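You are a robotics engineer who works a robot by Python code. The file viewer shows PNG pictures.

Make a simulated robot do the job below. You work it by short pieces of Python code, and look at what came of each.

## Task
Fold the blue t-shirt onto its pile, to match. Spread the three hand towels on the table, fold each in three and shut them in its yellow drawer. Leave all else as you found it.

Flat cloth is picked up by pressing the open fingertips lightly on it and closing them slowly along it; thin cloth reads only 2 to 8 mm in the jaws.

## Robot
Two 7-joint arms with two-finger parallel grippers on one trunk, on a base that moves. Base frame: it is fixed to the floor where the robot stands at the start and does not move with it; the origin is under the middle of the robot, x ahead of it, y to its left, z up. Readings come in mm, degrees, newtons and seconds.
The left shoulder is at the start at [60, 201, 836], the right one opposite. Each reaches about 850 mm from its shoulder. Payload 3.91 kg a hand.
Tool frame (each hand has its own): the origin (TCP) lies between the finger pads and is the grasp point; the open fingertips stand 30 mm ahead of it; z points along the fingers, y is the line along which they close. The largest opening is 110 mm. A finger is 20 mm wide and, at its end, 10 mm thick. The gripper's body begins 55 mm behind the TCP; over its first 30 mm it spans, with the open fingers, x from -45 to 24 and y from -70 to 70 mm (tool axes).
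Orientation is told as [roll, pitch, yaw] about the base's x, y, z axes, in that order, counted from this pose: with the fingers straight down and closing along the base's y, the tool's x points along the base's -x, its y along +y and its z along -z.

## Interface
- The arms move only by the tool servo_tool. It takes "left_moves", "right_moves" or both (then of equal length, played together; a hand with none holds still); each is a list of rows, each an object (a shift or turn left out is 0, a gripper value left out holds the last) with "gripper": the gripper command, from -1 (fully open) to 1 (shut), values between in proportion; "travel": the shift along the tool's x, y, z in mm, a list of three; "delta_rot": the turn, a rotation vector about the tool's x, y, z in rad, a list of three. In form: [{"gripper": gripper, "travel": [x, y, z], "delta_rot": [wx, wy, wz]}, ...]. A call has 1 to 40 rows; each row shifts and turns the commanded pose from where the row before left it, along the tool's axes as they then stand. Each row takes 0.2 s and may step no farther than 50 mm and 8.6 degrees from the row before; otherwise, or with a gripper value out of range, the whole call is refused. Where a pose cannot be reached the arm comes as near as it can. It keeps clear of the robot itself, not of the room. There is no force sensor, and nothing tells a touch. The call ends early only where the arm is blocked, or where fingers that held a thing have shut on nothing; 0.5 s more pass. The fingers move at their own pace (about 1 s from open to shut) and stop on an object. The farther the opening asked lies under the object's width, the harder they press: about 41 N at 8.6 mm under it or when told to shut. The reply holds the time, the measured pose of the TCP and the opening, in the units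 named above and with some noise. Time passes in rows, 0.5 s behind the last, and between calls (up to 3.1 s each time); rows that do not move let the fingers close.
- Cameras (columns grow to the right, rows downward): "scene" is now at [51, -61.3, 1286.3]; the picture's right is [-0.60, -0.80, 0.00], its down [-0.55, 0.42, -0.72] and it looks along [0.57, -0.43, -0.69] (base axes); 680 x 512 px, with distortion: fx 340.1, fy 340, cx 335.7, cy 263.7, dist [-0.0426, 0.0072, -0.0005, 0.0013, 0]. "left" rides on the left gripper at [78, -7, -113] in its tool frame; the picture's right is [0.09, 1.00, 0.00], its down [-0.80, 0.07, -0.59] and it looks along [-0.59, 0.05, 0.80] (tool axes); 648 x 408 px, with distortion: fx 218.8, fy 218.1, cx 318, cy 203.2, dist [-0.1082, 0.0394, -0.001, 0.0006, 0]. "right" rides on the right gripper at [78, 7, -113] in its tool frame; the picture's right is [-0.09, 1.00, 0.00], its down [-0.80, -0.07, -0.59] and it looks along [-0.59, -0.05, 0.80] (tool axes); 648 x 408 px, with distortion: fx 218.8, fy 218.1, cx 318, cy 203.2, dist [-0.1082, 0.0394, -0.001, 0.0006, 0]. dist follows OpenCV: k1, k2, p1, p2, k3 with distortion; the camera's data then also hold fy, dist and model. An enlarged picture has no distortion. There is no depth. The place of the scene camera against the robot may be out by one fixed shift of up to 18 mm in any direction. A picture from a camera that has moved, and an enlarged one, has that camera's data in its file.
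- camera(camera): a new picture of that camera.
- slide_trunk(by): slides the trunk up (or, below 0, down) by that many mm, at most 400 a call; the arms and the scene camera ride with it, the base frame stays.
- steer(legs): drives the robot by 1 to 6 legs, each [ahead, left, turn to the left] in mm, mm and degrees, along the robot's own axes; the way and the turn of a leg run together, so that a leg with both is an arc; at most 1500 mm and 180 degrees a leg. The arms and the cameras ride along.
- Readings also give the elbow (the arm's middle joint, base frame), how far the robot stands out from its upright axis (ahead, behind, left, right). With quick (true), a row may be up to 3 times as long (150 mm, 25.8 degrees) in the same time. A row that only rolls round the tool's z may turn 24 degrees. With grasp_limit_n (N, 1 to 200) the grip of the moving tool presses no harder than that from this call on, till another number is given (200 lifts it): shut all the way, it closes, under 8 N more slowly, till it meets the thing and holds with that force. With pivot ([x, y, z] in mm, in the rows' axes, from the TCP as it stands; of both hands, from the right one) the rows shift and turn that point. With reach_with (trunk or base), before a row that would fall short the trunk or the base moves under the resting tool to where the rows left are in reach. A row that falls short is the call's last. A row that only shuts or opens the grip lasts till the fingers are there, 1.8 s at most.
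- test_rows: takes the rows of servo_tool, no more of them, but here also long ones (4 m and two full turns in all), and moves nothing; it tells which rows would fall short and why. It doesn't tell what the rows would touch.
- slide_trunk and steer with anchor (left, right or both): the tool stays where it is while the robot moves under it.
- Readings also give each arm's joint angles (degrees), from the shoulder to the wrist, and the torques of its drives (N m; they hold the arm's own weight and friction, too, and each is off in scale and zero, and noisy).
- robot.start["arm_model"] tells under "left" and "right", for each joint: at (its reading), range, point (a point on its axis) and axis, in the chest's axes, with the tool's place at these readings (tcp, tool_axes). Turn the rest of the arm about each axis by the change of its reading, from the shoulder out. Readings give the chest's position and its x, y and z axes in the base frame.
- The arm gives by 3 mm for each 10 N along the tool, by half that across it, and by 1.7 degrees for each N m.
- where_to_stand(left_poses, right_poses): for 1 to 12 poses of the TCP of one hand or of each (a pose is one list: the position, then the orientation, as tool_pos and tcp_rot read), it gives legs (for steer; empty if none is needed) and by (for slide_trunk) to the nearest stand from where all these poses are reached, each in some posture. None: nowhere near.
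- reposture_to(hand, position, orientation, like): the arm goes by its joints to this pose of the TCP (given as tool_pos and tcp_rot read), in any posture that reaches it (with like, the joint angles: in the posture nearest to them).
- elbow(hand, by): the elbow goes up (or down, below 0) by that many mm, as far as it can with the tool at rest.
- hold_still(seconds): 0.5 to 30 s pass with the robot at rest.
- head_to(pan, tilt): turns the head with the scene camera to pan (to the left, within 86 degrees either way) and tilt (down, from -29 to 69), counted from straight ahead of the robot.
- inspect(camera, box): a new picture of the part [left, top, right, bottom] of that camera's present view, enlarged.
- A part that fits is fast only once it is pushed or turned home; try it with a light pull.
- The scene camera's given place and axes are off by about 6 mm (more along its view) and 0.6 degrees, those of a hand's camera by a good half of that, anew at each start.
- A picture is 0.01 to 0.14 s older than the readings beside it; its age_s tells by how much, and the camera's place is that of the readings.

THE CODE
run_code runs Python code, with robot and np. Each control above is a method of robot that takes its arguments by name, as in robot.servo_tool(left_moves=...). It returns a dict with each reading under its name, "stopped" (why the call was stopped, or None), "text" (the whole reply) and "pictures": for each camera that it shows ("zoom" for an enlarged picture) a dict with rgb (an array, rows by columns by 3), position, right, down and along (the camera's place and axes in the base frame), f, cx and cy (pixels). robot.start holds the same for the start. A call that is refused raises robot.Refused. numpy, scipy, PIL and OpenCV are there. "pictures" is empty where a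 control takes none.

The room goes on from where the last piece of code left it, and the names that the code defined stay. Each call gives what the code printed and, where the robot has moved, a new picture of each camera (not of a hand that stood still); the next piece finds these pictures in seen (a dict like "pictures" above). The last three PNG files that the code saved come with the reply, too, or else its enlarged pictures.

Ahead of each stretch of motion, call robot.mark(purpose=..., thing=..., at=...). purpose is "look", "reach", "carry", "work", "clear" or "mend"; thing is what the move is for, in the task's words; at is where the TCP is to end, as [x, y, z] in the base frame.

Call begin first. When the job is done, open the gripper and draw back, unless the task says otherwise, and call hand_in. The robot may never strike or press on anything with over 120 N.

Request:
begin()

```text
The code runs in /workdir/runs/start0.
time: 0.0
left_tool_pos: [438.7, -77.1, 869.2]
left_tcp_rot: [0.1, 0.1, 0.0]
left_opening: 109.9
left_joint angles: [-45.0, 41.5, -4.8, 71.9, -12.0, 80.3, 44.5]
left_joint torques: [-2.38, -8.25, 1.55, -7.06, 0.0, -0.13, 0.01]
left_elbow: [218.0, 139.0, 1128.0]
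right_tool_pos: [310.1, -320.7, 846.6]
right_tcp_rot: [0.0, 0.0, 0.0]
right_opening: 109.9
right_joint angles: [5.5, -8.0, -2.6, 114.9, -21.4, 71.4, -1.5]
right_joint torques: [-1.38, -4.78, 2.24, -5.45, 0.0, 0.0, 0.0]
right_elbow: [13.0, -312.0, 1152.0]
trunk travel left (down, up): [-280.0, 310.0]
robot x, y, heading: [-4.9, 0.5, 0.2]
stands out: [490.0, 290.0, 300.0, 390.0]
chest position: [1.1, -0.8, 835.6]
chest axes: [[1.0, 0.0, -0.0013], [0.0, 1.0, 0.001], [0.0013, -0.001, 1.0]]
head pan, tilt: [-37.1, 43.8]
at 0 s; pictures: scene, right, left
```

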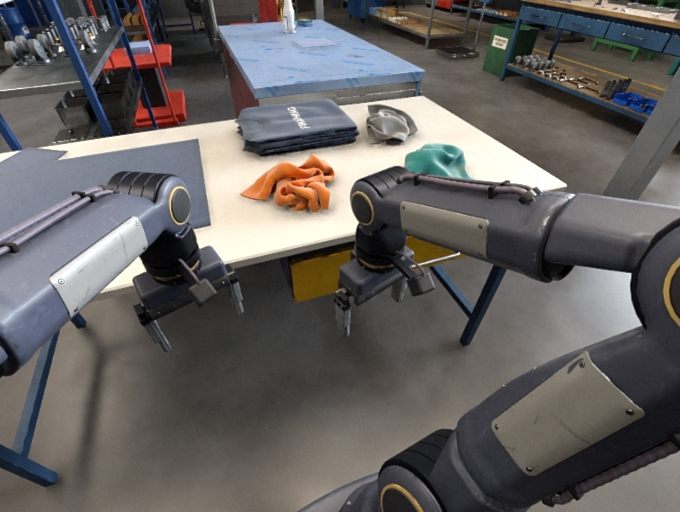

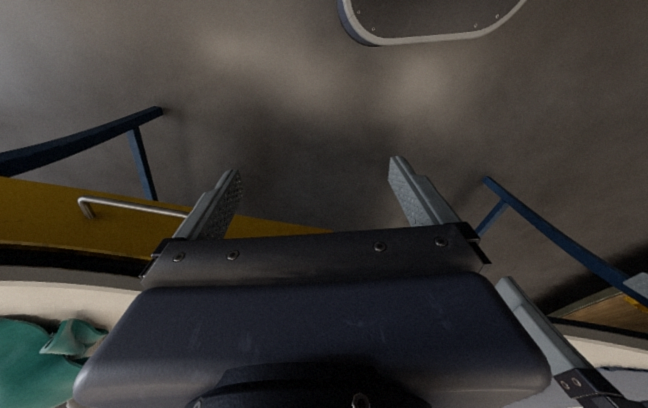

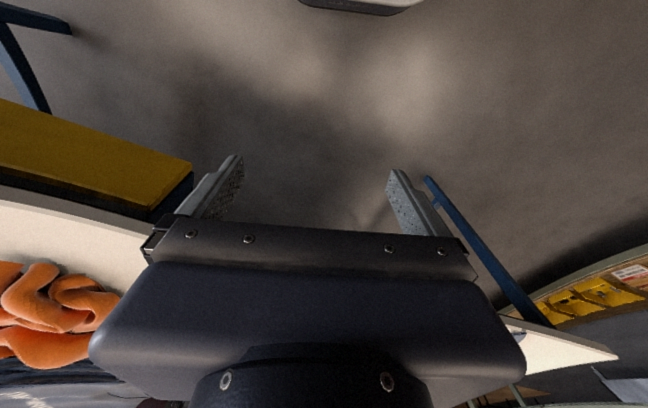

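```python
import json
s=robot.start
for k,v in s.items():
    if k not in('pictures','text'): print(k,v)
for k,p in s['pictures'].items(): print(k,{a:b for a,b in p.items() if a!='rgb'})
r=robot.inspect(camera='scene',box=[220,80,480,240])
```

```text
stopped None
time 0.0
left_tool_pos [438.7, -77.1, 869.2]
left_tcp_rot [0.1, 0.1, 0.0]
left_opening 109.9
left_joint angles [-45.0, 41.5, -4.8, 71.9, -12.0, 80.3, 44.5]
left_joint torques [-2.38, -8.25, 1.55, -7.06, 0.0, -0.13, 0.01]
left_elbow [218.0, 139.0, 1128.0]
right_tool_pos [310.1, -320.7, 846.6]
right_tcp_rot [0.0, 0.0, 0.0]
right_opening 109.9
right_joint angles [5.5, -8.0, -2.6, 114.9, -21.4, 71.4, -1.5]
right_joint torques [-1.38, -4.78, 2.24, -5.45, 0.0, 0.0, 0.0]
right_elbow [13.0, -312.0, 1152.0]
trunk travel left (down, up) [-280.0, 310.0]
robot x, y, heading [-4.9, 0.5, 0.2]
stands out [490.0, 290.0, 300.0, 390.0]
chest position [1.1, -0.8, 835.6]
chest axes [[1.0, 0.0, -0.0013], [0.0, 1.0, 0.001], [0.0013, -0.001, 1.0]]
head pan, tilt [-37.1, 43.8]
arm_model {'left': {'at': [-45.02, 41.53, -4.78, 71.95, -12.01, 80.27, 44.5], 'range': [[-129.0, 129.0], [-84.0, 118.0], [-147.0, 147.0], [2.0, 152.0], [-164.0, 164.0], [-115.0, 115.0], [-172.0, 172.0]], 'point': [[59.1, 146.9, -151.0], [58.9, 202.2, 0.1], [106.3, 183.7, 87.8], [216.9, 140.4, 292.4], [287.1, 71.4, 275.7], [436.2, -75.3, 240.1], [436.3, -75.3, 170.1]], 'axis': [[-0.0012, 0.3438, 0.9391], [0.7077, 0.6638, -0.2421], [-0.4675, 0.1829, -0.8649], [0.661, 0.7219, -0.2046], [-0.7029, 0.6912, 0.1678], [0.7012, 0.713, 0.0005], [-0.0012, 0.0004, 1.0]], 'slides': [False, False, False, False, False, False, False], 'tcp': [436.5, -75.4, 35.1], 'tool_axes': [[-1.0, 0.0005, -0.0012], [0.0005, 1.0, -0.0004], [0.0012, -0.0004, -1.0]]}, 'right': {'at': [5.48, -8.01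, -2.62, 114.89, -21.4, 71.38, -1.5], 'range': [[-129.0, 129.0], [-84.0, 118.0], [-147.0, 147.0], [2.0, 152.0], [-164.0, 164.0], [-115.0, 115.0], [-172.0, 172.0]], 'point': [[59.1, -145.6, -150.7], [58.9, -200.6, 0.5], [44.7, -233.7, 95.3], [11.6, -310.8, 316.5], [106.3, -313.4, 284.8], [307.4, -318.7, 217.6], [307.6, -318.8, 147.6]], 'axis': [[0.0012, 0.342, -0.9397], [0.0951, 0.9354, 0.3405], [-0.1399, -0.3261, 0.9349], [0.1401, 0.9282, 0.3448], [0.9481, -0.0253, -0.317], [0.0263, 0.9997, -0.0013], [0.0024, -0.0014, -1.0]], 'slides': [False, False, False, False, False, False, False], 'tcp': [307.9, -319.0, 12.6], 'tool_axes': [[-1.0, 0.0001, -0.0024], [0.0001, 1.0, -0.0014], [0.0024, -0.0014, -1.0]]}}
scene {'position': array([  51. ,  -61.3, 1286.3]), 'right': array([-0.6033, -0.7975,  0.    ]), 'down': array([-0.5532,  0.4184, -0.7203]), 'along': array([ 0.5745, -0.4346, -0.6936]), 'f': 340.1, 'cx': 335.7, 'cy': 263.7, 'fy': 340.0, 'dist': array([-0.0426,  0.0072, -0.0005,  0.0013,  0.    ]), 'model': 'radial', 'age_s': 0.116}
right {'position': array([ 231.3, -314.2,  958.8]), 'right': array([0.0887, 0.996 , 0.0012]), 'down': array([ 0.8005, -0.072 ,  0.595 ]), 'along': array([ 0.5927, -0.0518, -0.8038]), 'f': 218.8, 'cx': 318.0, 'cy': 203.2, 'fy': 218.1, 'dist': array([-0.1082,  0.0394, -0.001 ,  0.0006,  0.    ]), 'model': 'radial', 'age_s': 0.11}
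left {'position': array([360.5, -84.1, 983.1]), 'right': array([-0.0868,  0.9963,  0.0018]), 'down': array([0.8014, 0.0688, 0.5943]), 'along': array([ 0.5919,  0.0532, -0.8043]), 'f': 218.8, 'cx': 318.0, 'cy': 203.2, 'fy': 218.1, 'dist': array([-0.1082,  0.0394, -0.001 ,  0.0006,  0.    ]), 'model': 'radial', 'age_s': 0.105}
at 0 s; pictures: 002_zoom.png
```

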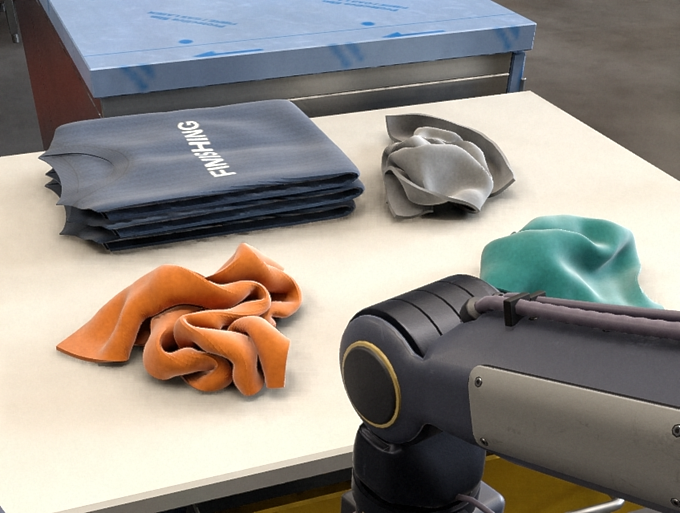

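```python
import cv2
from PIL import Image
from scipy.spatial.transform import Rotation as Rot
def K_of(p): return np.array([[p['f'],0,p['cx']],[0,p.get('fy',p['f']),p['cy']],[0,0,1.]])
def D_of(p):
    d=p.get('dist',None)
    return np.zeros(5) if d is None else np.array(d,float)
def Rm(p): return np.array([p['right'],p['down'],p['along']],float)
def ray(p,u,v):
    n=cv2.undistortPointsIter(np.array([[[u,v]]],float),K_of(p),D_of(p),None,None,(3,100,1e-9))[0,0]
    d=Rm(p).T@np.array([n[0],n[1],1.]); return np.array(p['position'],float),d/np.linalg.norm(d)
def onz(p,u,v,z):
    o,d=ray(p,u,v); return o+d*(z-o[2])/d[2]
def proj(p,P):
    P=np.atleast_2d(np.array(P,float)); c=(P-np.array(p['position']))@Rm(p).T
    uv,_=cv2.projectPoints(c,np.zeros(3),np.zeros(3),K_of(p),D_of(p)); return uv[:,0,:]
def tri(obs):
    A=np.zeros((3,3));b=np.zeros(3);rs=[]
    for p,u,v in obs:
        o,d=ray(p,u,v);M=np.eye(3)-np.outer(d,d);A+=M;b+=M@o;rs.append((o,M))
    X=np.linalg.solve(A,b); return X,[round(float(np.linalg.norm(M@(X-o))),1) for o,M in rs]
def save(a,name): Image.fromarray(a).save(name)
np.set_printoptions(precision=1,suppress=True)
S0=robot.start['pictures']
robot.mark(purpose='look',thing='blue t-shirt',at=[438.7,-77.1,869.2])
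r=robot.head_to(pan=5,tilt=40)
print(r['text'])
```

```text
time: 1.5
left_tool_pos: [438.8, -77.3, 869.5]
left_tcp_rot: [0.1, 0.1, 0.0]
left_opening: 109.9
left_joint angles: [-45.0, 41.6, -4.8, 71.8, -12.0, 80.4, 44.5]
left_joint torques: [-2.33, -8.28, 1.49, -6.95, 0.0, -0.13, 0.01]
left_elbow: [219.0, 139.0, 1128.0]
right_tool_pos: [310.2, -320.9, 846.7]
right_tcp_rot: [0.1, 0.1, 0.0]
right_opening: 109.9
right_joint angles: [5.5, -8.0, -2.7, 114.8, -21.3, 71.5, -1.6]
right_joint torques: [-1.37, -4.72, 2.16, -5.59, 0.02, -0.01, -0.05]
right_elbow: [13.0, -312.0, 1152.0]
trunk travel left (down, up): [-280.0, 310.0]
robot x, y, heading: [-4.9, 0.5, 0.2]
stands out: [490.0, 290.0, 300.0, 390.0]
chest position: [1.1, -0.8, 835.6]
chest axes: [[1.0, 0.0, -0.0013], [0.0, 1.0, 0.001], [0.0013, -0.001, 1.0]]
head pan, tilt: [5.0, 40.1]
at 1 s; pictures: scene
```

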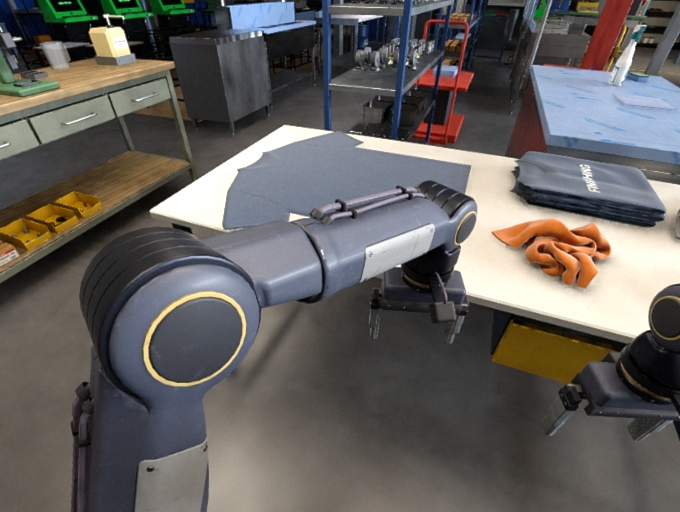

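```python
S1=seen['scene']
print({a:b for a,b in S1.items() if a!='rgb'})
print(tri([(S1,149.5,210.5),(S0['left'],618,357)]))
for z in (700,750,800):
    print(z,[onz(S1,*q,z) for q in[(149.5,210.5),(283,124.5)]],[onz(S0['scene'],*q,z) for q in[(567,186),(423,96)]])
z1=robot.inspect(camera='scene',box=[130,100,490,290])['pictures']['zoom']
z2=robot.inspect(camera='scene',box=[490,130,680,270])['pictures']['zoom']
```

```text
{'position': array([  74.5,    7.7, 1292.9]), 'right': array([ 0.1, -1. , -0. ]), 'down': array([-0.6, -0.1, -0.8]), 'along': array([ 0.8,  0.1, -0.6]), 'f': 340.1, 'cx': 335.7, 'cy': 263.7, 'fy': 340.0, 'dist': array([-0.,  0., -0.,  0.,  0.]), 'model': 'radial', 'age_s': 0.102}
(array([825.7, 585.1, 815.6]), [3.8, 3.8])
700 [array([999.3, 722.4, 700. ]), array([1900.9,  451. ,  700. ])] [array([  369.2, -1269.5,   700. ]), array([ 1268.3, -1552.3,   700. ])]
750 [array([921.3, 662.2, 750. ]), array([1746.9,  413.6,  750. ])] [array([  342.1, -1166.4,   750. ]), array([ 1164.5, -1425.2,   750. ])]
800 [array([843.3, 601.9, 800. ]), array([1592.9,  376.3,  800. ])] [array([  314.9, -1063.4,   800. ]), array([ 1060.7, -1298. ,   800. ])]
at 1 s; pictures: 005_zoom.png, 006_zoom.png
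```

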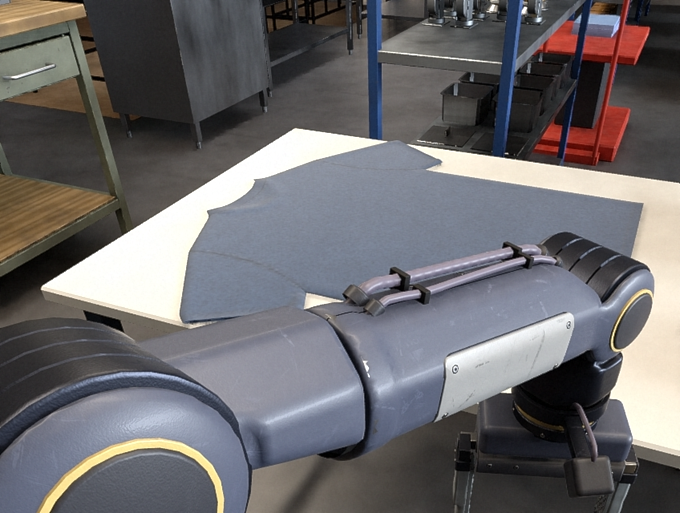

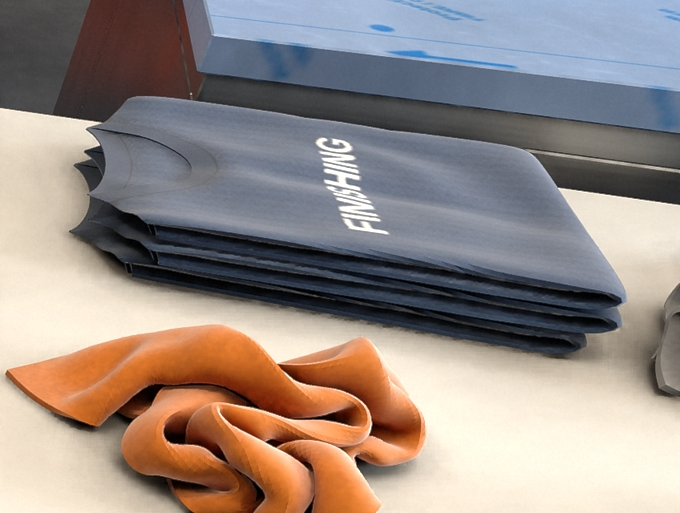

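```python
ZT=815.
c=[onz(S1,149.5,210.5,ZT),onz(S1,283,124.5,ZT),onz(S0['scene'],567,186,ZT),onz(S0['scene'],423,96,ZT)]
print(c)
d=c[0]-c[2];print(np.linalg.norm(d),np.degrees(np.arctan2(d[1],d[0]))-90)
d=c[1]-c[3];print(np.linalg.norm(d),np.degrees(np.arctan2(d[1],d[0]))-90)
d=c[1]-c[0];print(np.linalg.norm(d),np.degrees(np.arctan2(d[1],d[0])))
d=c[3]-c[2];print(np.linalg.norm(d),np.degrees(np.arctan2(d[1],d[0])))
TH=-17.6; TO=(c[0]+c[2])/2; TO[2]=0
def RT(): return Rot.from_euler('z',TH,degrees=True).as_matrix()
def T2B(P): return np.array(P,float)@RT().T+TO
def B2T(P): return (np.array(P,float)-TO)@RT()
from PIL import ImageDraw
def top(p,X=(-100,860),Y=(-950,950),z=None,s=0.7,grid=100,name=None,pts=None):
    z=ZT if z is None else z
    H=int((X[1]-X[0])*s);W=int((Y[1]-Y[0])*s)
    xs=X[1]-(np.arange(H)+.5)/s; ys=Y[1]-(np.arange(W)+.5)/s
    XX,YY=np.meshgrid(xs,ys,indexing='ij')
    P=T2B(np.stack([XX.ravel(),YY.ravel(),np.full(XX.size,z)],1))
    c=(P-np.array(p['position']))@Rm(p).T
    x=c[:,0]/c[:,2];y=c[:,1]/c[:,2];r2=x*x+y*y;k1,k2,p1,p2,k3=D_of(p)
    f=1+k1*r2+k2*r2*r2+k3*r2**3
    xd=x*f+2*p1*x*y+p2*(r2+2*x*x);yd=y*f+p1*(r2+2*y*y)+2*p2*x*y
    u=xd*p['f']+p['cx'];v=yd*p.get('fy',p['f'])+p['cy']
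    u[(c[:,2]<=1)|(r2>6)]=-100
    im=cv2.remap(np.ascontiguousarray(p['rgb']),u.reshape(H,W).astype('f4'),v.reshape(H,W).astype('f4'),cv2.INTER_CUBIC)
    if name is None: return im
    I=Image.fromarray(im);dr=ImageDraw.Draw(I,'RGBA')
    if grid:
        for g in range(int(np.ceil(X[0]/grid))*grid,int(X[1])+1,grid):
            dr.line([(0,(X[1]-g)*s),(W,(X[1]-g)*s)],fill=(255,0,0,70));dr.text((2,(X[1]-g)*s-10),str(g),fill=(255,0,0,255))
        for g in range(int(np.ceil(Y[0]/grid))*grid,int(Y[1])+1,grid):
            dr.line([((Y[1]-g)*s,0),((Y[1]-g)*s,H)],fill=(255,0,0,70));dr.text(((Y[1]-g)*s+2,2),str(g),fill=(255,0,0,255))
    for q in (pts if pts is not None else []):
        a,b=(Y[1]-q[1])*s,(X[1]-q[0])*s;dr.ellipse([a-3,b-3,a+3,b+3],outline=(255,255,0,255))
    I.save(name);return im
top(S0['scene'],name='t0.png');top(S1,name='t1.png')
print(B2T([-4.9,0.5,0]))
```

```text
[array([819.9, 583.8, 815. ]), array([1546.7,  365. ,  815. ]), array([  306.8, -1032.5,   815. ]), array([ 1029.5, -1259.9,   815. ])]
1695.778513164983 -17.612446916137316
1705.2011656545194 -17.653833628892343
758.9767444782899 -16.751200583965637
757.6618787349823 -17.46226287703718
[-609.6   42.5    0. ]
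at 1 s; pictures: t0.png, t1.png
```

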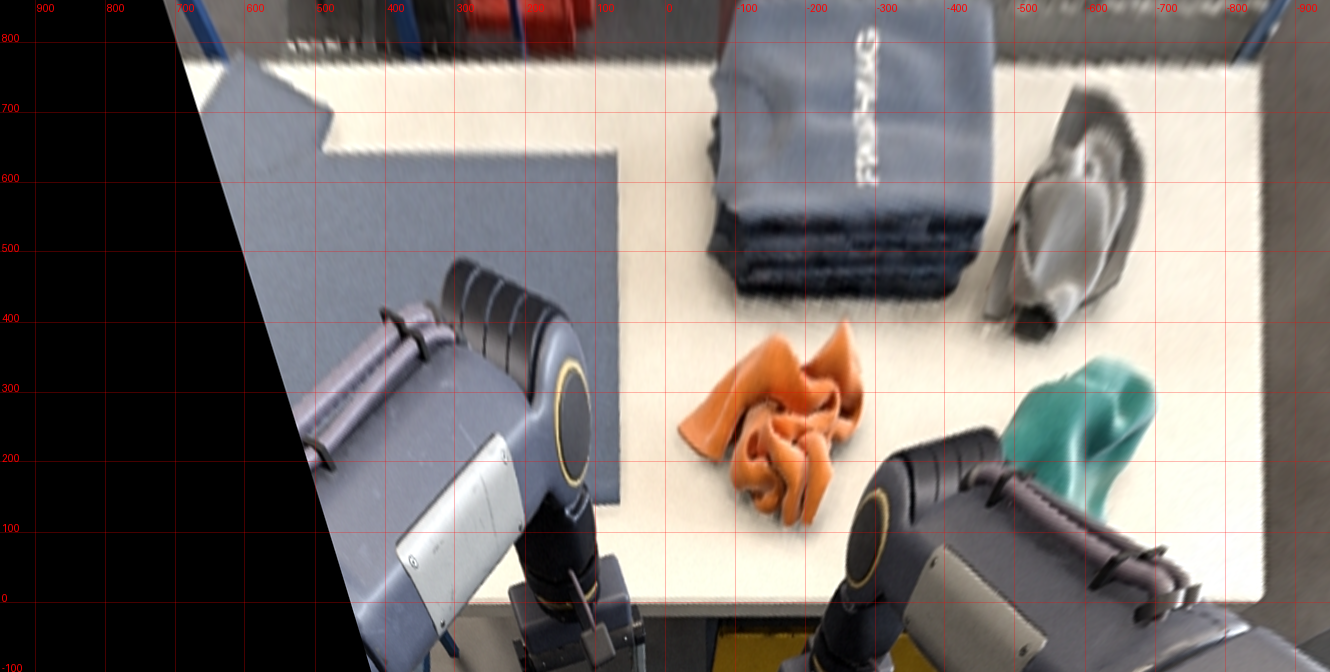

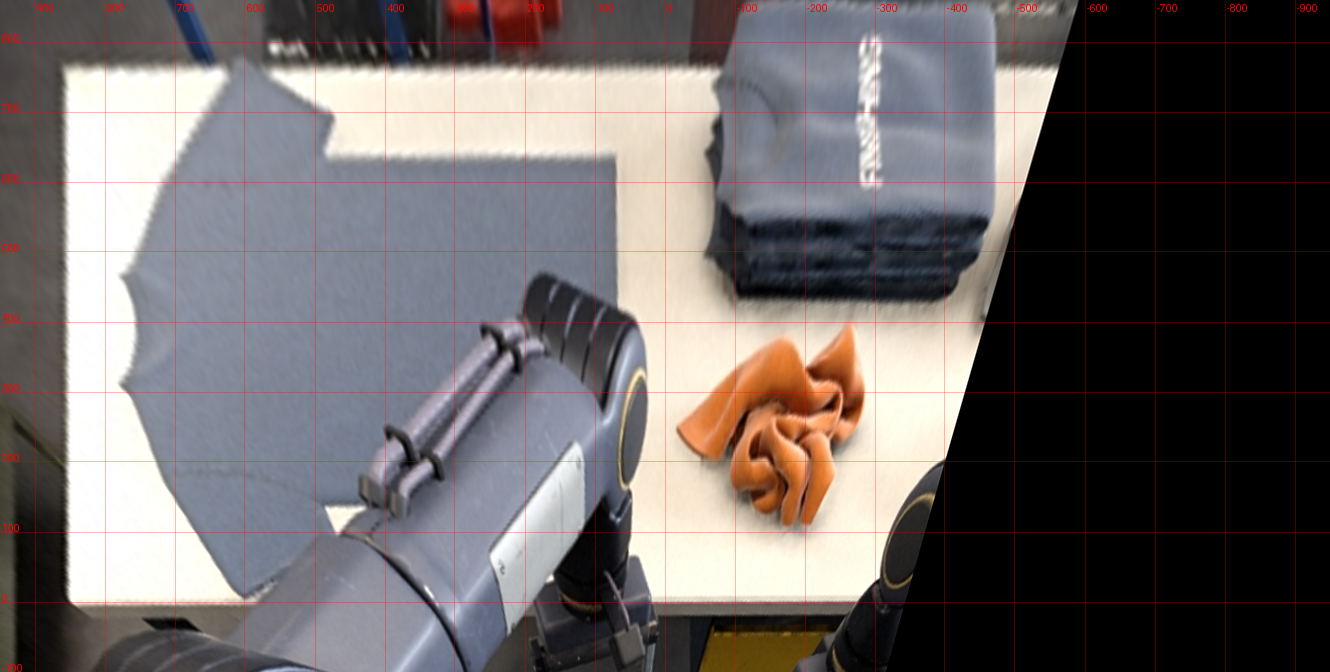

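```python
R0=np.diag([-1.,1,-1])
def rpy2R(a): return Rot.from_euler('xyz',a,degrees=True).as_matrix()@R0
def R2rpy(R): return Rot.from_matrix(R@R0).as_euler('xyz',degrees=True)
LAST=None
def brief(r):
    global LAST
    LAST=r
    for h in('left','right'):
        R=RT().T@rpy2R(r[h+'_tcp_rot'])
        print(h,'T',B2T(r[h+'_tool_pos']),'rpyT',R2rpy(R),'open',r[h+'_opening'],'q',r[h+'_joint angles'],'elbT',B2T(r[h+'_elbow']))
    b=r['robot x, y, heading']
    print('base T',B2T([b[0],b[1],0])[:2],round(b[2]-TH,1),'out',r['stands out'],'chest z',r['chest position'][2],'t',r['time'],'stopped',r['stopped'])
robot.mark(purpose='reach',thing='blue t-shirt',at=[438.7,-77.1,1149])
r=robot.slide_trunk(by=280);brief(r)
S2=robot.camera(camera='scene')['pictures']['scene']
top(S2,name='t0.png')
```

```text
left T [-162.6  102.4 1148.3] rpyT [ 0.2  0.2 17.6] open 109.9 q [-45.1, 41.7, -4.9, 71.9, -11.9, 80.3, 44.5] elbT [-438.1  242.2 1407. ]
right T [-211.7 -169.1 1125.5] rpyT [ 0.1  0.1 17.6] open 109.9 q [5.4, -7.9, -2.9, 114.9, -21.4, 71.3, -1.6] elbT [-497.1 -249.7 1432. ]
base T [-609.6   42.5] 17.8 out [490.0, 290.0, 300.0, 390.0] chest z 1115.4 t 5.4 stopped None
at 5 s; pictures: scene, right, left, t0.png
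```

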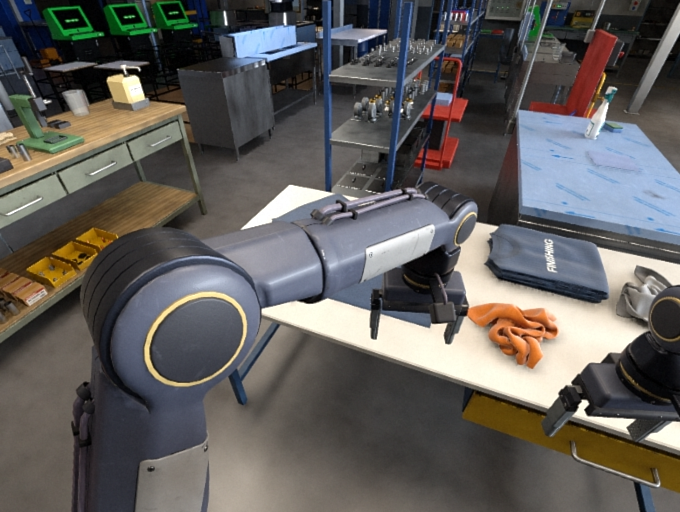

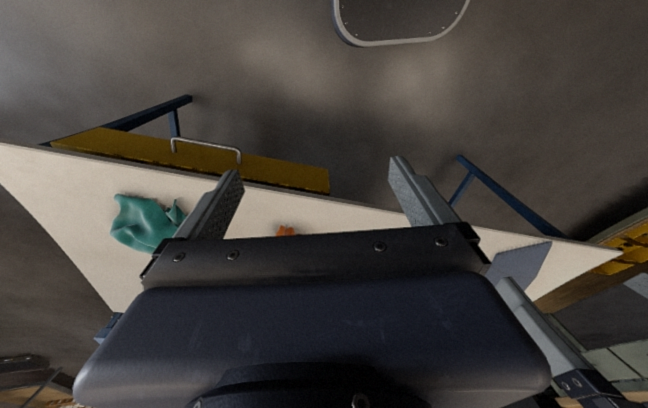

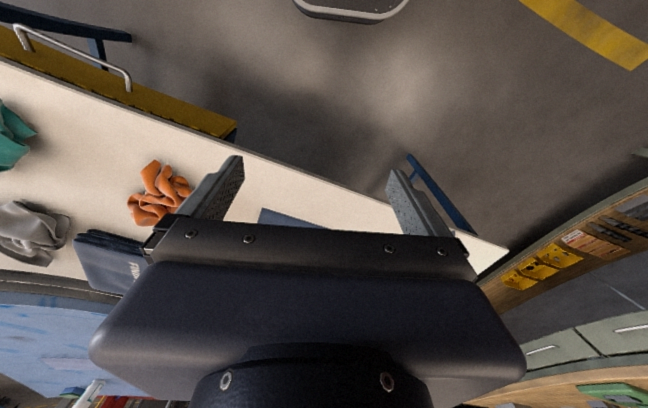

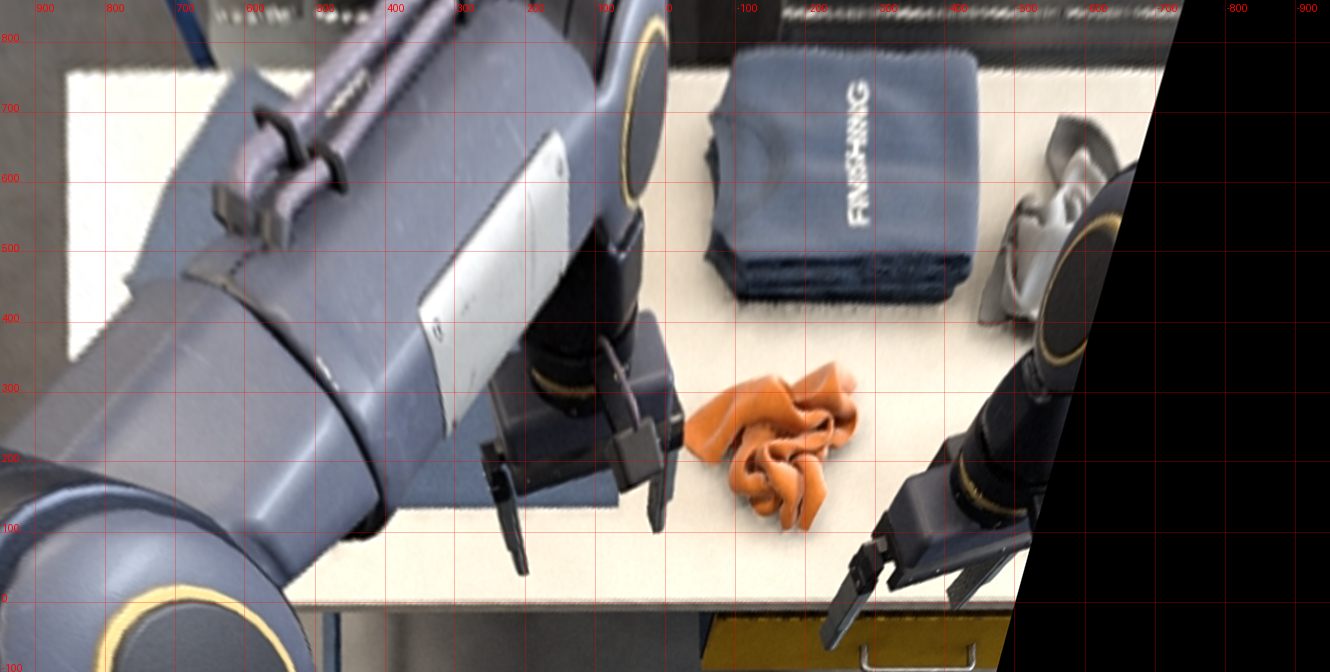

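```python
L2=seen['left'];R2=seen['right']
def show(o,n=''):
    X,e=tri(o);print(n,B2T(X),e,'base',X)
show([(S1,283,124.5),(S2,290,184.5)],'far left corner')
show([(S1,149.5,210.5),(S0['left'],618,357),(L2,509.5,249),(R2,622,252)],'near left corner')
show([(S1,584,165),(S2,551,239)],'text G')
show([(S1,589,194),(S2,553,272)],'text F')
show([(L2,15,27),(R2,173,140)],'handle right')
show([(L2,129,74),(R2,239,151),(S2,574,458)],'handle left')
show([(L2,236,121),(R2,329,168),(S2,473,396)],'drawer top left')
for z in (150,200,250,300):
    print(z,onz(R2,400,43,z),onz(S0['right'],430,40,z),onz(L2,360,23,z),onz(S0['left'],370,15,z))
show([(R2,357,46),(S0['right'],372,46)],'base corner')
zz=robot.inspect(camera='scene',box=[470,210,630,330])['pictures']['zoom']
```

```text
far left corner [737.8 842.5 823.5] [3.2, 3.2] base [1521.3  355.6  823.5]
near left corner [  3.7 848.9 814.3] [2.4, 5.7, 2.3, 5.6] base [823.5 583.7 814.3]
text G [ 667.8 -261.3  861.5] [3.8, 3.8] base [1120.9 -675.3  861.5]
text F [ 489.9 -258.6  848.7] [6.2, 6.2] base [ 952.1 -619.   848.7]
handle right [ -12.8 -529.1  674.7] [4.2, 4.2] base [ 391.2 -724.8  674.7]
handle left [ -11.7 -351.5  662.9] [6.4, 5.4, 4.0] base [ 445.9 -555.9  662.9]
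drawer top left [ -3.7 -81.6 706.9] [24.0, 26.5, 35.9] base [ 535.1 -301.   706.9]
150 [234.   29.3 150. ] [232.4  33.8 150. ] [251.2  80.8 150. ] [256.9  65.2 150. ]
200 [233.9  13.4 200. ] [232.3  12.3 200. ] [256.1  73.3 200. ] [263.2  56.3 200. ]
250 [233.8  -2.4 250. ] [232.2  -9.2 250. ] [261.1  65.9 250. ] [269.4  47.3 250. ]
300 [233.7 -18.2 300. ] [232.2 -30.7 300. ] [266.   58.5 300. ] [275.6  38.4 300. ]
base corner [-332.2  -41.7  237.6] [1.8, 1.8] base [ 234.1 -163.7  237.6]
at 5 s; pictures: 010_zoom.png
```

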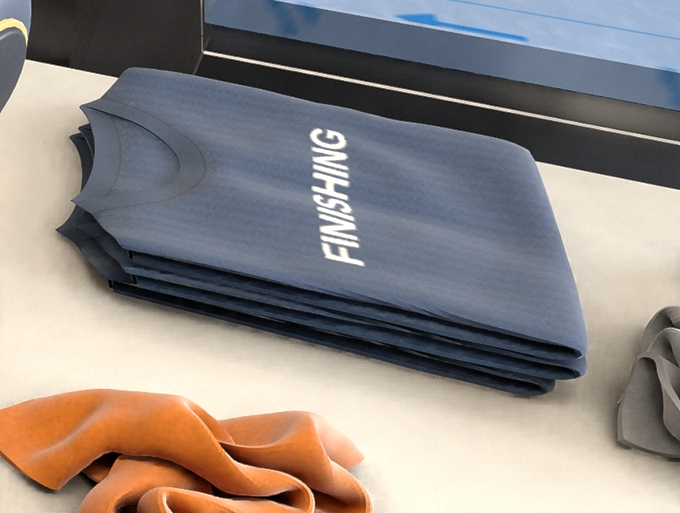

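```python
AM=robot.start['arm_model']
def rotm(a,t):
    K=np.array([[0,-a[2],a[1]],[a[2],0,-a[0]],[-a[1],a[0],0]]);return np.eye(3)+np.sin(t)*K+(1-np.cos(t))*K@K
for h in AM:
    m=AM[h];m['A']=np.array(m['axis']);m['A']/=np.linalg.norm(m['A'],axis=1)[:,None];m['P']=np.array(m['point']);m['lo'],m['hi']=np.array(m['range']).T
    m['Rt']=Rot.from_matrix(np.array(m['tool_axes']).T).as_matrix()
def fk(h,q,full=False):
    m=AM[h];R=np.eye(3);t=np.zeros(3);ps=[];ax=[]
    for i in range(7):
        ps.append(R@m['P'][i]+t);ax.append(R@m['A'][i])
        Ri=rotm(m['A'][i],np.radians(q[i]-m['at'][i]));ti=m['P'][i]-Ri@m['P'][i]
        t=R@ti+t;R=R@Ri
    p=R@np.array(m['tcp'])+t;Rr=R@m['Rt']
    return (p,Rr,np.array(ps),np.array(ax)) if full else (p,Rr)
def ik(h,p,R,q0,it=60,margin=4):
    m=AM[h];q=np.array(q0,float)
    for k in range(it):
        pp,RR,ps,ax=fk(h,q,True)
        e=np.r_[p-pp,200*Rot.from_matrix(R@RR.T).as_rotvec()]
        if np.linalg.norm(e)<0.3:break
        J=np.r_[np.cross(ax,pp-ps).T,200*ax.T]
        w=np.ones(7)
        for rep in range(2):
            Jw=J*w;dq=w*(Jw.T@np.linalg.solve(Jw@Jw.T+100*np.eye(6),e))
            bad=((q>=m['hi']-margin-1e-6)&(dq>0))|((q<=m['lo']+margin+1e-6)&(dq<0))
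            if not bad.any():break
            w[bad]=0
        dq=np.degrees(dq);mx=np.abs(dq).max()
        if mx>15:dq*=15/mx
        q=np.clip(q+dq,m['lo']+margin,m['hi']-margin)
    return q,np.linalg.norm(e)
for h in AM:
    p,R=fk(h,LAST[h+'_joint angles']);print(p+np.array(LAST['chest position']),LAST[h+'_tool_pos'],R2rpy(R))
    P=AM[h]['P'];print(np.linalg.norm(P[3]-P[1]),np.linalg.norm(P[5]-P[3]),np.linalg.norm(np.array(AM[h]['tcp'])-P[5]))
# commanded poses, kept in the table frame
CMD={}
def sync(r=None,hands=('left','right')):
    r=r or LAST
    for h in hands: CMD[h]=[B2T(r[h+'_tool_pos']),RT().T@rpy2R(r[h+'_tcp_rot'])]
GR={'left':-1.,'right':-1.}
def g_of(mm): return float(np.clip(1-2*mm/110,-1,1))
def torows(start,poses):
    p,R=start;rows=[]
    for pp,RR,g in poses:
        row={'travel':[float(x) for x in R.T@(pp-p)],'delta_rot':[float(x) for x in Rot.from_matrix(R.T@RR).as_rotvec()]}
        if g is not None: row['gripper']=float(g)
        rows.append(row);p,R=pp,RR
    return rows
def asR(o): 
    o=np.array(o,float);return o if o.shape==(3,3) else rpy2R(o)
from scipy.interpolate import PchipInterpolator
def plan(ways,step=40,ang=7.5,smooth=True):
    """ways: {hand:[(pos,rpy or R or None,grip or None[,min rows]),...]} same length for both hands"""
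    hs=list(ways);n=len(ways[hs[0]]);Ps={};Rs={};Gs={}
    for h in hs:
        Ps[h]=[CMD[h][0]];Rs[h]=[CMD[h][1]];Gs[h]=[GR[h]]
        for w in ways[h]:
            Ps[h].append(Ps[h][-1] if w[0] is None else np.array(w[0],float));Rs[h].append(Rs[h][-1] if w[1] is None else asR(w[1]));Gs[h].append(Gs[h][-1] if w[2] is None else w[2])
    N=[]
    for i in range(n):
        k=1
        for h in hs:
            k=max(k,int(np.ceil(np.linalg.norm(Ps[h][i+1]-Ps[h][i])/step-1e-6)),int(np.ceil(np.degrees(Rot.from_matrix(Rs[h][i].T@Rs[h][i+1]).magnitude())/ang-1e-6)))
            if len(ways[h][i])>3:k=max(k,ways[h][i][3])
        N.append(k)
    while True:
        T=np.r_[0,np.cumsum(N)];out={};bad=set()
        for h in hs:
            f=PchipInterpolator(T,np.array(Ps[h])) if smooth and n>1 else None;o=[];prev=Ps[h][0]
            for i in range(n):
                rv=Rot.from_matrix(Rs[h][i].T@Rs[h][i+1]).as_rotvec()
                for k in range(1,N[i]+1):
                    a=k/N[i];p=f(T[i]+k) if f is not None else Ps[h][i]*(1-a)+Ps[h][i+1]*a
                    if np.linalg.norm(p-prev)>49:bad.add(i)
                    prev=p
                    o.append((p,Rs[h][i]@Rot.from_rotvec(rv*a).as_matrix(),Gs[h][i]*(1-a)+Gs[h][i+1]*a))
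            out[h]=o
        if not bad:return out
        for i in bad:N[i]+=1
def test(pl):
    for h in pl:
        ps=pl[h]
        if len(ps)>40: ps=[ps[int(i)] for i in np.linspace(0,len(ps)-1,40).round()]
        r=robot.test_rows(**{h+'_moves':torows(CMD[h],ps)});print(h,len(pl[h]),r['text'][:700])
def run(pl,quiet=False,**kw):
    global LAST
    n=len(next(iter(pl.values())))
    for a in range(0,n,40):
        args={h+'_moves':torows(CMD[h],pl[h][a:a+40]) for h in pl}
        r=robot.servo_tool(**args,**kw);LAST=r
        for h in pl:
            e=pl[h][min(n,a+40)-1];CMD[h]=[e[0],e[1]];GR[h]=e[2]
        err={h:B2T(r[h+'_tool_pos'])-CMD[h][0] for h in pl}
        if r['stopped'] or max(np.linalg.norm(e) for e in err.values())>15:
            print('!!!',r['stopped'],err,r['text'][:600]);brief(r);sync(r);raise RuntimeError('stopped')
    if not quiet: brief(r);print('err',err)
    return r
def mark(purpose,thing,atT): robot.mark(purpose=purpose,thing=thing,at=[float(round(x)) for x in T2B(atT)])
sync()
```

```text
[ 437.8  -77.  1149.5] [439.3, -77.6, 1148.3] [ 0.1  0.1 -0. ]
337.96823815264054 312.01645789925885 205.00024390229393
[ 309.4 -320.7 1127.1] [310.4, -321.5, 1125.5] [-0.  -0.  -0.1]
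337.9901329920742 311.9956089434593 205.0008292666154
at 5 s; pictures: none, as the robot has not moved
```

```python
def baseT(r=None):
    b=(r or LAST)['robot x, y, heading'];return B2T([b[0],b[1],0])[:2],b[2]-TH
def rob2T(P):
    b,a=baseT();return Rot.from_euler('z',a,degrees=True).as_matrix()@np.array(P,float)+np.r_[b,0]
def leg_to(X,Y,A,frm=None):
    b,a=frm or baseT();d=Rot.from_euler('z',-a,degrees=True).as_matrix()[:2,:2]@(np.array([X,Y])-b);t=np.radians(A-a)
    V=np.eye(2) if abs(t)<1e-4 else np.array([[np.sin(t),-(1-np.cos(t))],[1-np.cos(t),np.sin(t)]])/t
    v=np.linalg.solve(V,d);return [float(v[0]),float(v[1]),float(A-a)]
def drive(X,Y,A,**kw):
    global LAST
    r=robot.steer(legs=[leg_to(X,Y,A)],**kw);brief(r);sync(r);return r
a=baseT()[1]
pl=plan({'left':[(rob2T([350,330,1010]),[0,0,a-90],g_of(55))],'right':[(rob2T([350,-330,1010]),[0,0,a+90],g_of(55))]})
test(pl)
robot.mark(purpose='reach',thing='blue t-shirt',at=[345,330,1010])
run(pl)
mark('reach','blue t-shirt',[-50,650,1010])
drive(-400,320,0)
r=robot.head_to(pan=0,tilt=58)
```

```text
left 13 every row is in reach
right 13 every row is in reach
left T [-377.6  464.2 1010. ] rpyT [  0.    0.  -72.4] open 55.2 q [8.0, 9.1, -10.3, 119.8, -24.0, 47.4, -92.3] elbT [-594.8  385.6 1427. ]
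right T [-176.6 -163.9 1011.6] rpyT [  0.    0.  107.8] open 55.2 q [9.8, 9.0, -7.2, 119.8, -24.6, 47.9, -90.9] elbT [-400.1 -231.5 1426. ]
base T [-609.6   42.5] 17.8 out [400.0, 290.0, 440.0, 430.0] chest z 1115.3 t 9.2 stopped None
err {'left': array([-0.3,  0.5,  0. ]), 'right': array([-1.1,  0.8,  1.6])}
left T [ -50.5  657.5 1009.8] rpyT [  0.    0.  -90.2] open 55.2 q [8.0, 9.1, -10.3, 119.7, -24.0, 47.4, -92.3] elbT [-281.6  648.6 1427. ]
right T [ -51.8   -1.8 1012. ] rpyT [ 0.   0.  89.9] open 55.2 q [9.7, 9.0, -7.2, 119.7, -24.6, 48.0, -90.8] elbT [-285.4    2.2 1426. ]
base T [-396.6  324.6] -0.3 out [400.0, 290.0, 440.0, 430.0] chest z 1115.3 t 11.8 stopped None
at 13 s; pictures: scene, right, left
```

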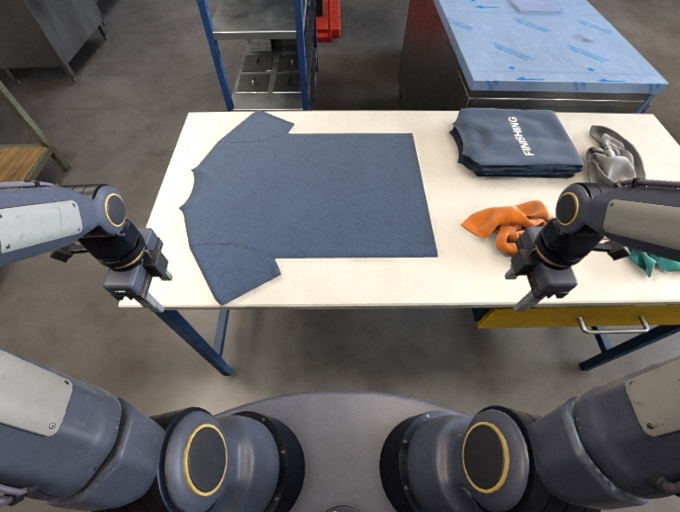

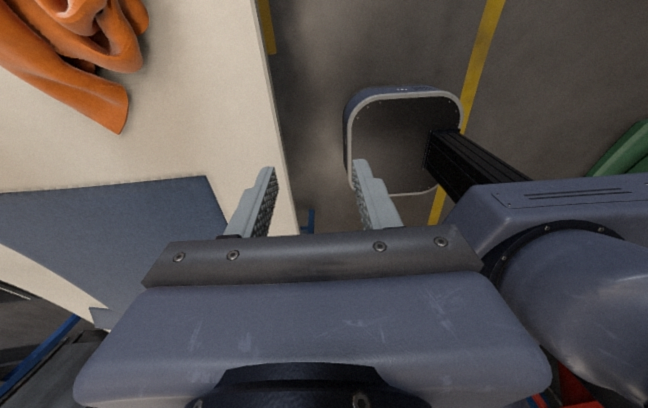

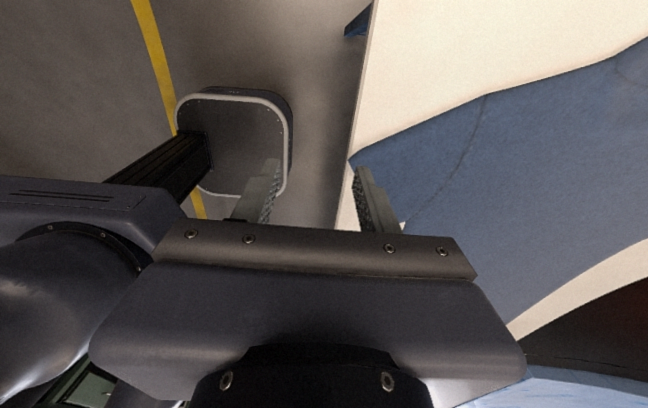

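```python
S3=seen['scene'];L3=seen['left'];R3=seen['right']
def showr(o,n=''):
    X,e=tri(o);b,a=baseT();print(n,'robot frame',Rot.from_euler('z',-a,degrees=True).as_matrix()@(B2T(X)-np.r_[b,0]),e)
def big(p,name,k=2,box=None):
    a=p['rgb'] if box is None else p['rgb'][box[1]:box[3],box[0]:box[2]]
    Image.fromarray(a).resize((a.shape[1]*k,a.shape[0]*k),Image.BICUBIC).save(name)
zl=robot.inspect(camera='left',box=[0,70,320,330])['pictures']['zoom']
zr=robot.inspect(camera='right',box=[328,70,648,330])['pictures']['zoom']
save(zl['rgb'],'a.png');save(zr['rgb'],'b.png')
top(S3,name='t0.png')
print(zl['rgb'].shape)
```

```text
(411, 648, 3)
at 13 s; pictures: a.png, b.png, t0.png
```

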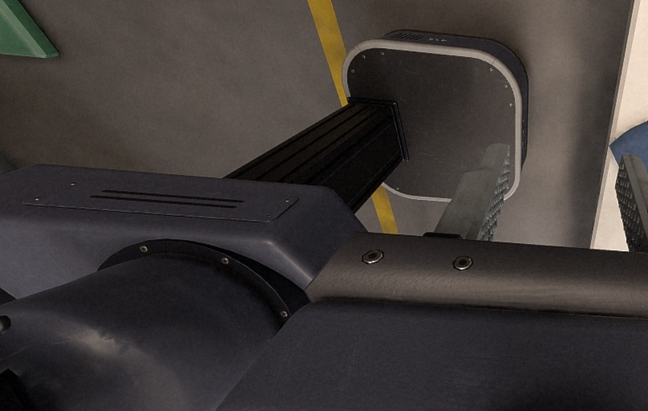

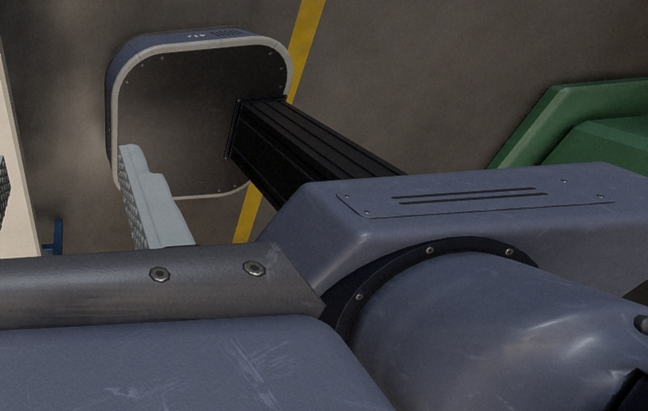

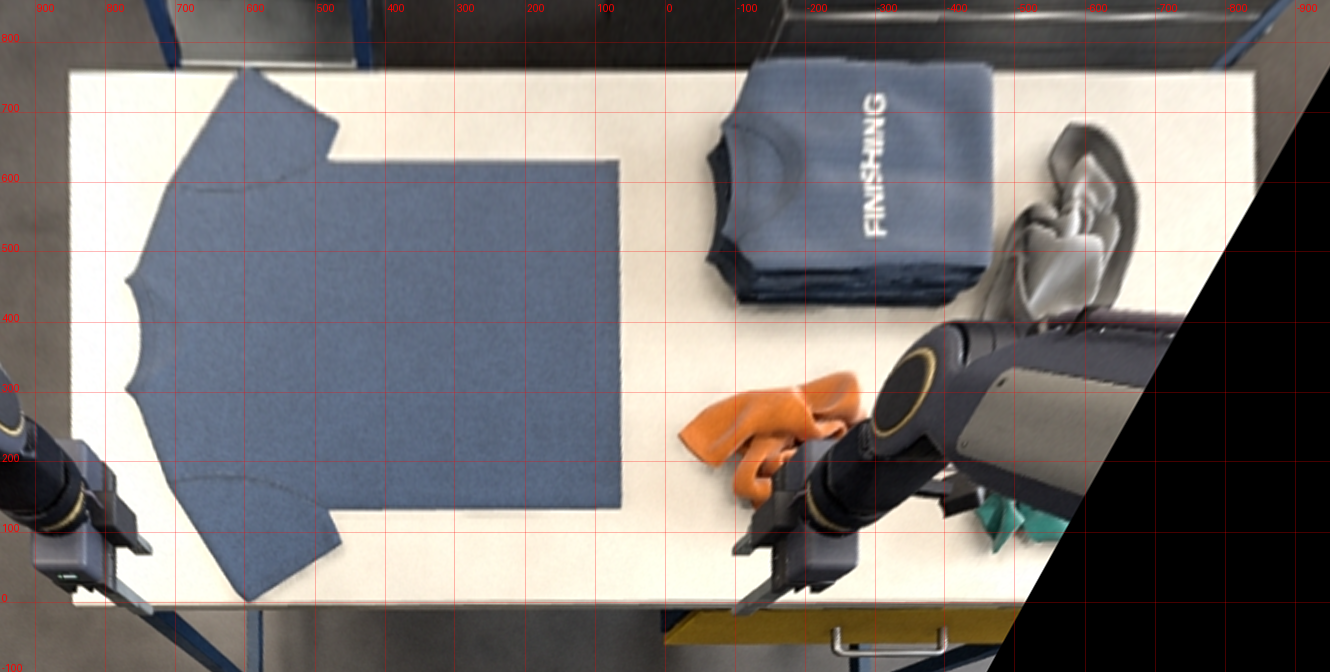

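```python
showr([(zl,397,102),(zr,226,157)],'column front-left foot')
showr([(zl,408,160),(zr,238,100)],'column front-right foot')
# trunk lower corner by symmetry: left corner seen by left cam, right corner by right cam
b,a=baseT()
for p,u,v in[(zl,333,189),(zr,305,183),(zl,42,166),(zr,605,163)]:
    o,d=ray(p,u,v)
    print([ (B2T(o+d*(z-o[2])/d[2])-np.r_[b,0]).round() for z in (860,880,900,920,950)])
show([(S3,437.5,256.5),(R3,206,175.5)],'hem near corner')
show([(S3,221.5,305),(L3,349,160)],'sleeve tip')
show([(S3,460.5,225),(R3,119,134)],'orange corner')
show([(S3,581,331),(L2,129,90),(S2,574,458)],'handle left')
for q in [(413,133),(437.5,256.5),(221.5,305),(281,274),(275,257.5),(179,207),(192,169),(260,110),(294,123)]: print(q,B2T(onz(S3,*q,ZT+2)))
zp=robot.inspect(camera='scene',box=[435,90,605,200])['pictures']['zoom']
```

```text
column front-left foot robot frame [-100.6   88.6  241.2] [2.6, 2.6]
column front-right foot robot frame [-99.4 -86.3 246.2] [1.4, 1.4]
[array([127., 223., 860.]), array([143., 238., 880.]), array([159., 252., 900.]), array([175., 266., 920.]), array([200., 287., 950.])]
[array([ 124., -222.,  860.]), array([ 140., -236.,  880.]), array([ 156., -250.,  900.]), array([ 172., -264.,  920.]), array([ 196., -284.,  950.])]
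[array([-133.,  227.,  860.]), array([-97., 241., 880.]), array([-62., 255., 900.]), array([-26., 269., 920.]), array([ 28., 290., 950.])]
[array([-146., -219.,  860.]), array([-109., -234.,  880.]), array([ -73., -248.,  900.]), array([ -36., -262.,  920.]), array([  19., -283.,  950.])]
hem near corner [128.6  66.5 827.7] [3.0, 3.0] base [ 706.1 -199.8  827.7]
sleeve tip [  1.5 594.9 813. ] [1.4, 1.4] base [744.6 342.3 813. ]
orange corner [229.1 -12.9 829.9] [4.1, 4.1] base [ 777.9 -305.9  829.9]
handle left [   6.9 -364.7  645. ] [15.8, 22.5, 7.0] base [ 459.6 -574.   645. ]
(413, 133) [626.6  62.8 817. ]
(437.5, 256.5) [132.   63.2 817. ]
(221.5, 305) [ -1.8 593.7 817. ]
(281, 274) [ 82.2 459.6 817. ]
(275, 257.5) [131.1 478.9 817. ]
(179, 207) [304.3 769.6 817. ]
(192, 169) [459.4 767.2 817. ]
(260, 110) [759.3 591.1 817. ]
(294, 123) [682.4 464.6 817. ]
at 13 s; pictures: 019_zoom.png
```

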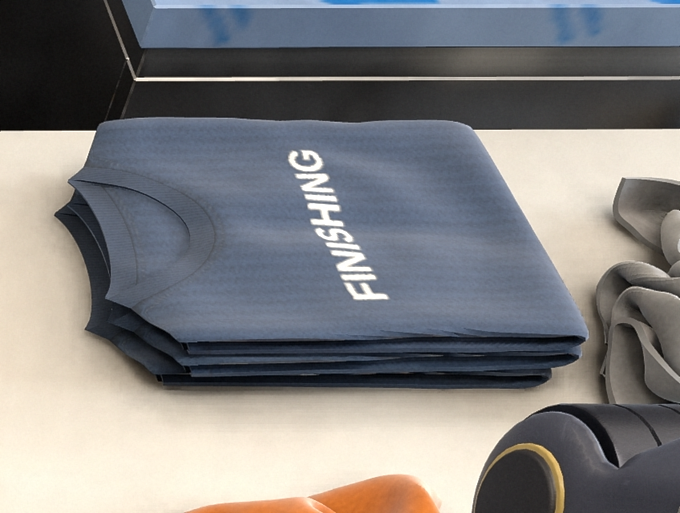

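```python
show([(zp,107,298),(z2,90,195),(zz,72,200)],'near neck')
show([(zp,67,180),(z2,86,129),(zz,81,105)],'far neck')
show([(zp,183,341),(z2,152,226),(zz,128,251)],'near shoulder')
show([(zp,587,338),(z2,626,298),(zz,586,352)],'near fold corner')
show([(zp,84,329),(z2,69,232),(zz,56,229)],'bottom near neck')
show([(zp,160,386),(z2,130,274),(zz,112,290)],'bottom near shoulder')
show([(zp,353,300),(z2,350,233),(zz,324,262)],'F')
for z in (860,870,880):
    print(z,[B2T(onz(zp,*q,z)).round() for q in [(107,298),(67,180),(183,341),(587,338),(470,125),(102,122)]])
top(zp,X=(350,800),Y=(-550,50),z=868,s=1.5,grid=50,name='t0.png')
```

```text
near neck [472.5 -58.  859.9] [0.6, 1.0, 1.5] base [ 996.1 -422.5  859.9]
far neck [622.7 -55.8 857.3] [0.6, 0.5, 0.9] base [1140.1 -465.8  857.3]
near shoulder [ 414.  -100.8  867.7] [0.3, 0.7, 0.7] base [ 927.4 -445.6  867.7]
near fold corner [ 412.7 -402.2  872.6] [1.7, 0.4, 1.3] base [ 835.1 -732.5  872.6]
bottom near neck [484.  -54.8 819.2] [0.6, 0.4, 1.0] base [1008.1 -422.9  819.2]
bottom near shoulder [ 414.7 -100.1  824.1] [1.6, 0.4, 1.2] base [ 928.4 -445.2  824.1]
F [ 456.1 -240.3  869.4] [0.7, 0.9, 1.2] base [ 925.4 -591.3  869.4]
860 [array([472., -58., 860.]), array([618., -54., 860.]), array([ 423., -106.,  860.]), array([ 425., -414.,  860.]), array([ 692., -419.,  860.]), array([ 698., -100.,  860.])]
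870 [array([460., -52., 870.]), array([604., -49., 870.]), array([412., -99., 870.]), array([ 413., -403.,  870.]), array([ 677., -408.,  870.]), array([683., -94., 870.])]
880 [array([448., -47., 880.]), array([590., -43., 880.]), array([401., -93., 880.]), array([ 402., -392.,  880.]), array([ 662., -397.,  880.]), array([668., -87., 880.])]
at 13 s; pictures: t0.png
```

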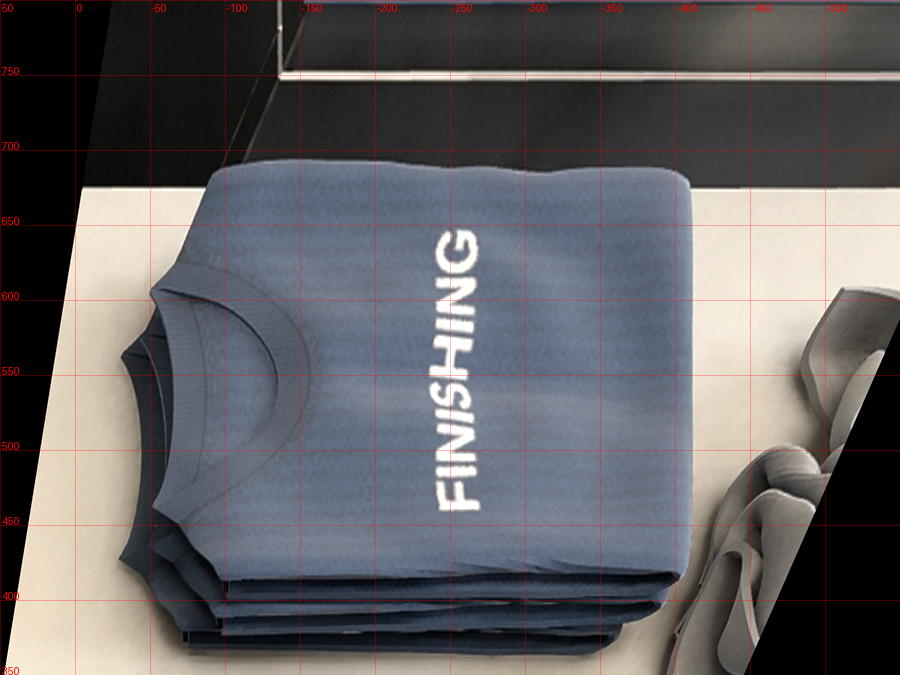

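```python
mark('reach','blue t-shirt',[135,655,1010])
drive(-215,325,0)
nL=np.array([0.847,0.531,0]);eL=np.array([27,547,0.]);nR=np.array([1.,0,0]);eR=np.array([132,83,0.])
OP=40
cL=eL+nL*(12+OP/2);cR=eR+nR*(12+OP/2)
pl=plan({'left':[(cL+[0,0,880],[0,0,-58],g_of(OP))],'right':[(cR+[0,0,880],[0,0,90],g_of(OP))]},step=30)
test(pl)
mark('reach','blue t-shirt',cL+[0,0,846])
r=run(pl)
print(r['left_joint torques'],r['right_joint torques'])
```

```text
left T [ 127.8  660.1 1010.1] rpyT [  0.    0.  -89.8] open 55.2 q [8.0, 9.1, -10.3, 119.7, -24.0, 47.4, -92.3] elbT [-103.9  650.4 1427. ]
right T [ 131.1    0.9 1012.1] rpyT [ 0.   0.  90.3] open 55.2 q [9.7, 9.0, -7.2, 119.7, -24.6, 48.0, -90.8] elbT [-101.9    2.7 1426. ]
base T [-213.3  328.5] -0.1 out [400.0, 290.0, 440.0, 430.0] chest z 1115.3 t 15.1 stopped None
left 6 every row is in reach
right 6 every row is in reach
left T [ 54.1 564.2 879.8] rpyT [  0.    0.  -57.9] open 39.1 q [-15.0, 33.8, -29.8, 141.9, -40.9, 5.6, -27.4] elbT [  25.7  579.2 1396. ]
right T [164.2  82.9 880.2] rpyT [ 0.2  0.1 90. ] open 39.1 q [-0.1, 36.5, -11.0, 120.8, -34.6, 24.1, -66.6] elbT [  46.9   33.1 1371. ]
base T [-213.3  328.5] -0.1 out [440.0, 290.0, 320.0, 360.0] chest z 1115.3 t 17.3 stopped None
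err {'left': array([-0. ,  0.2, -0.2]), 'right': array([ 0.2, -0.1,  0.2])}
[-1.79, -4.67, 0.73, -0.38, 0.01, -0.06, -0.02] [-4.41, -12.67, 1.32, -1.87, 0.04, -0.01, -0.02]
at 17 s; pictures: scene, right, left
```

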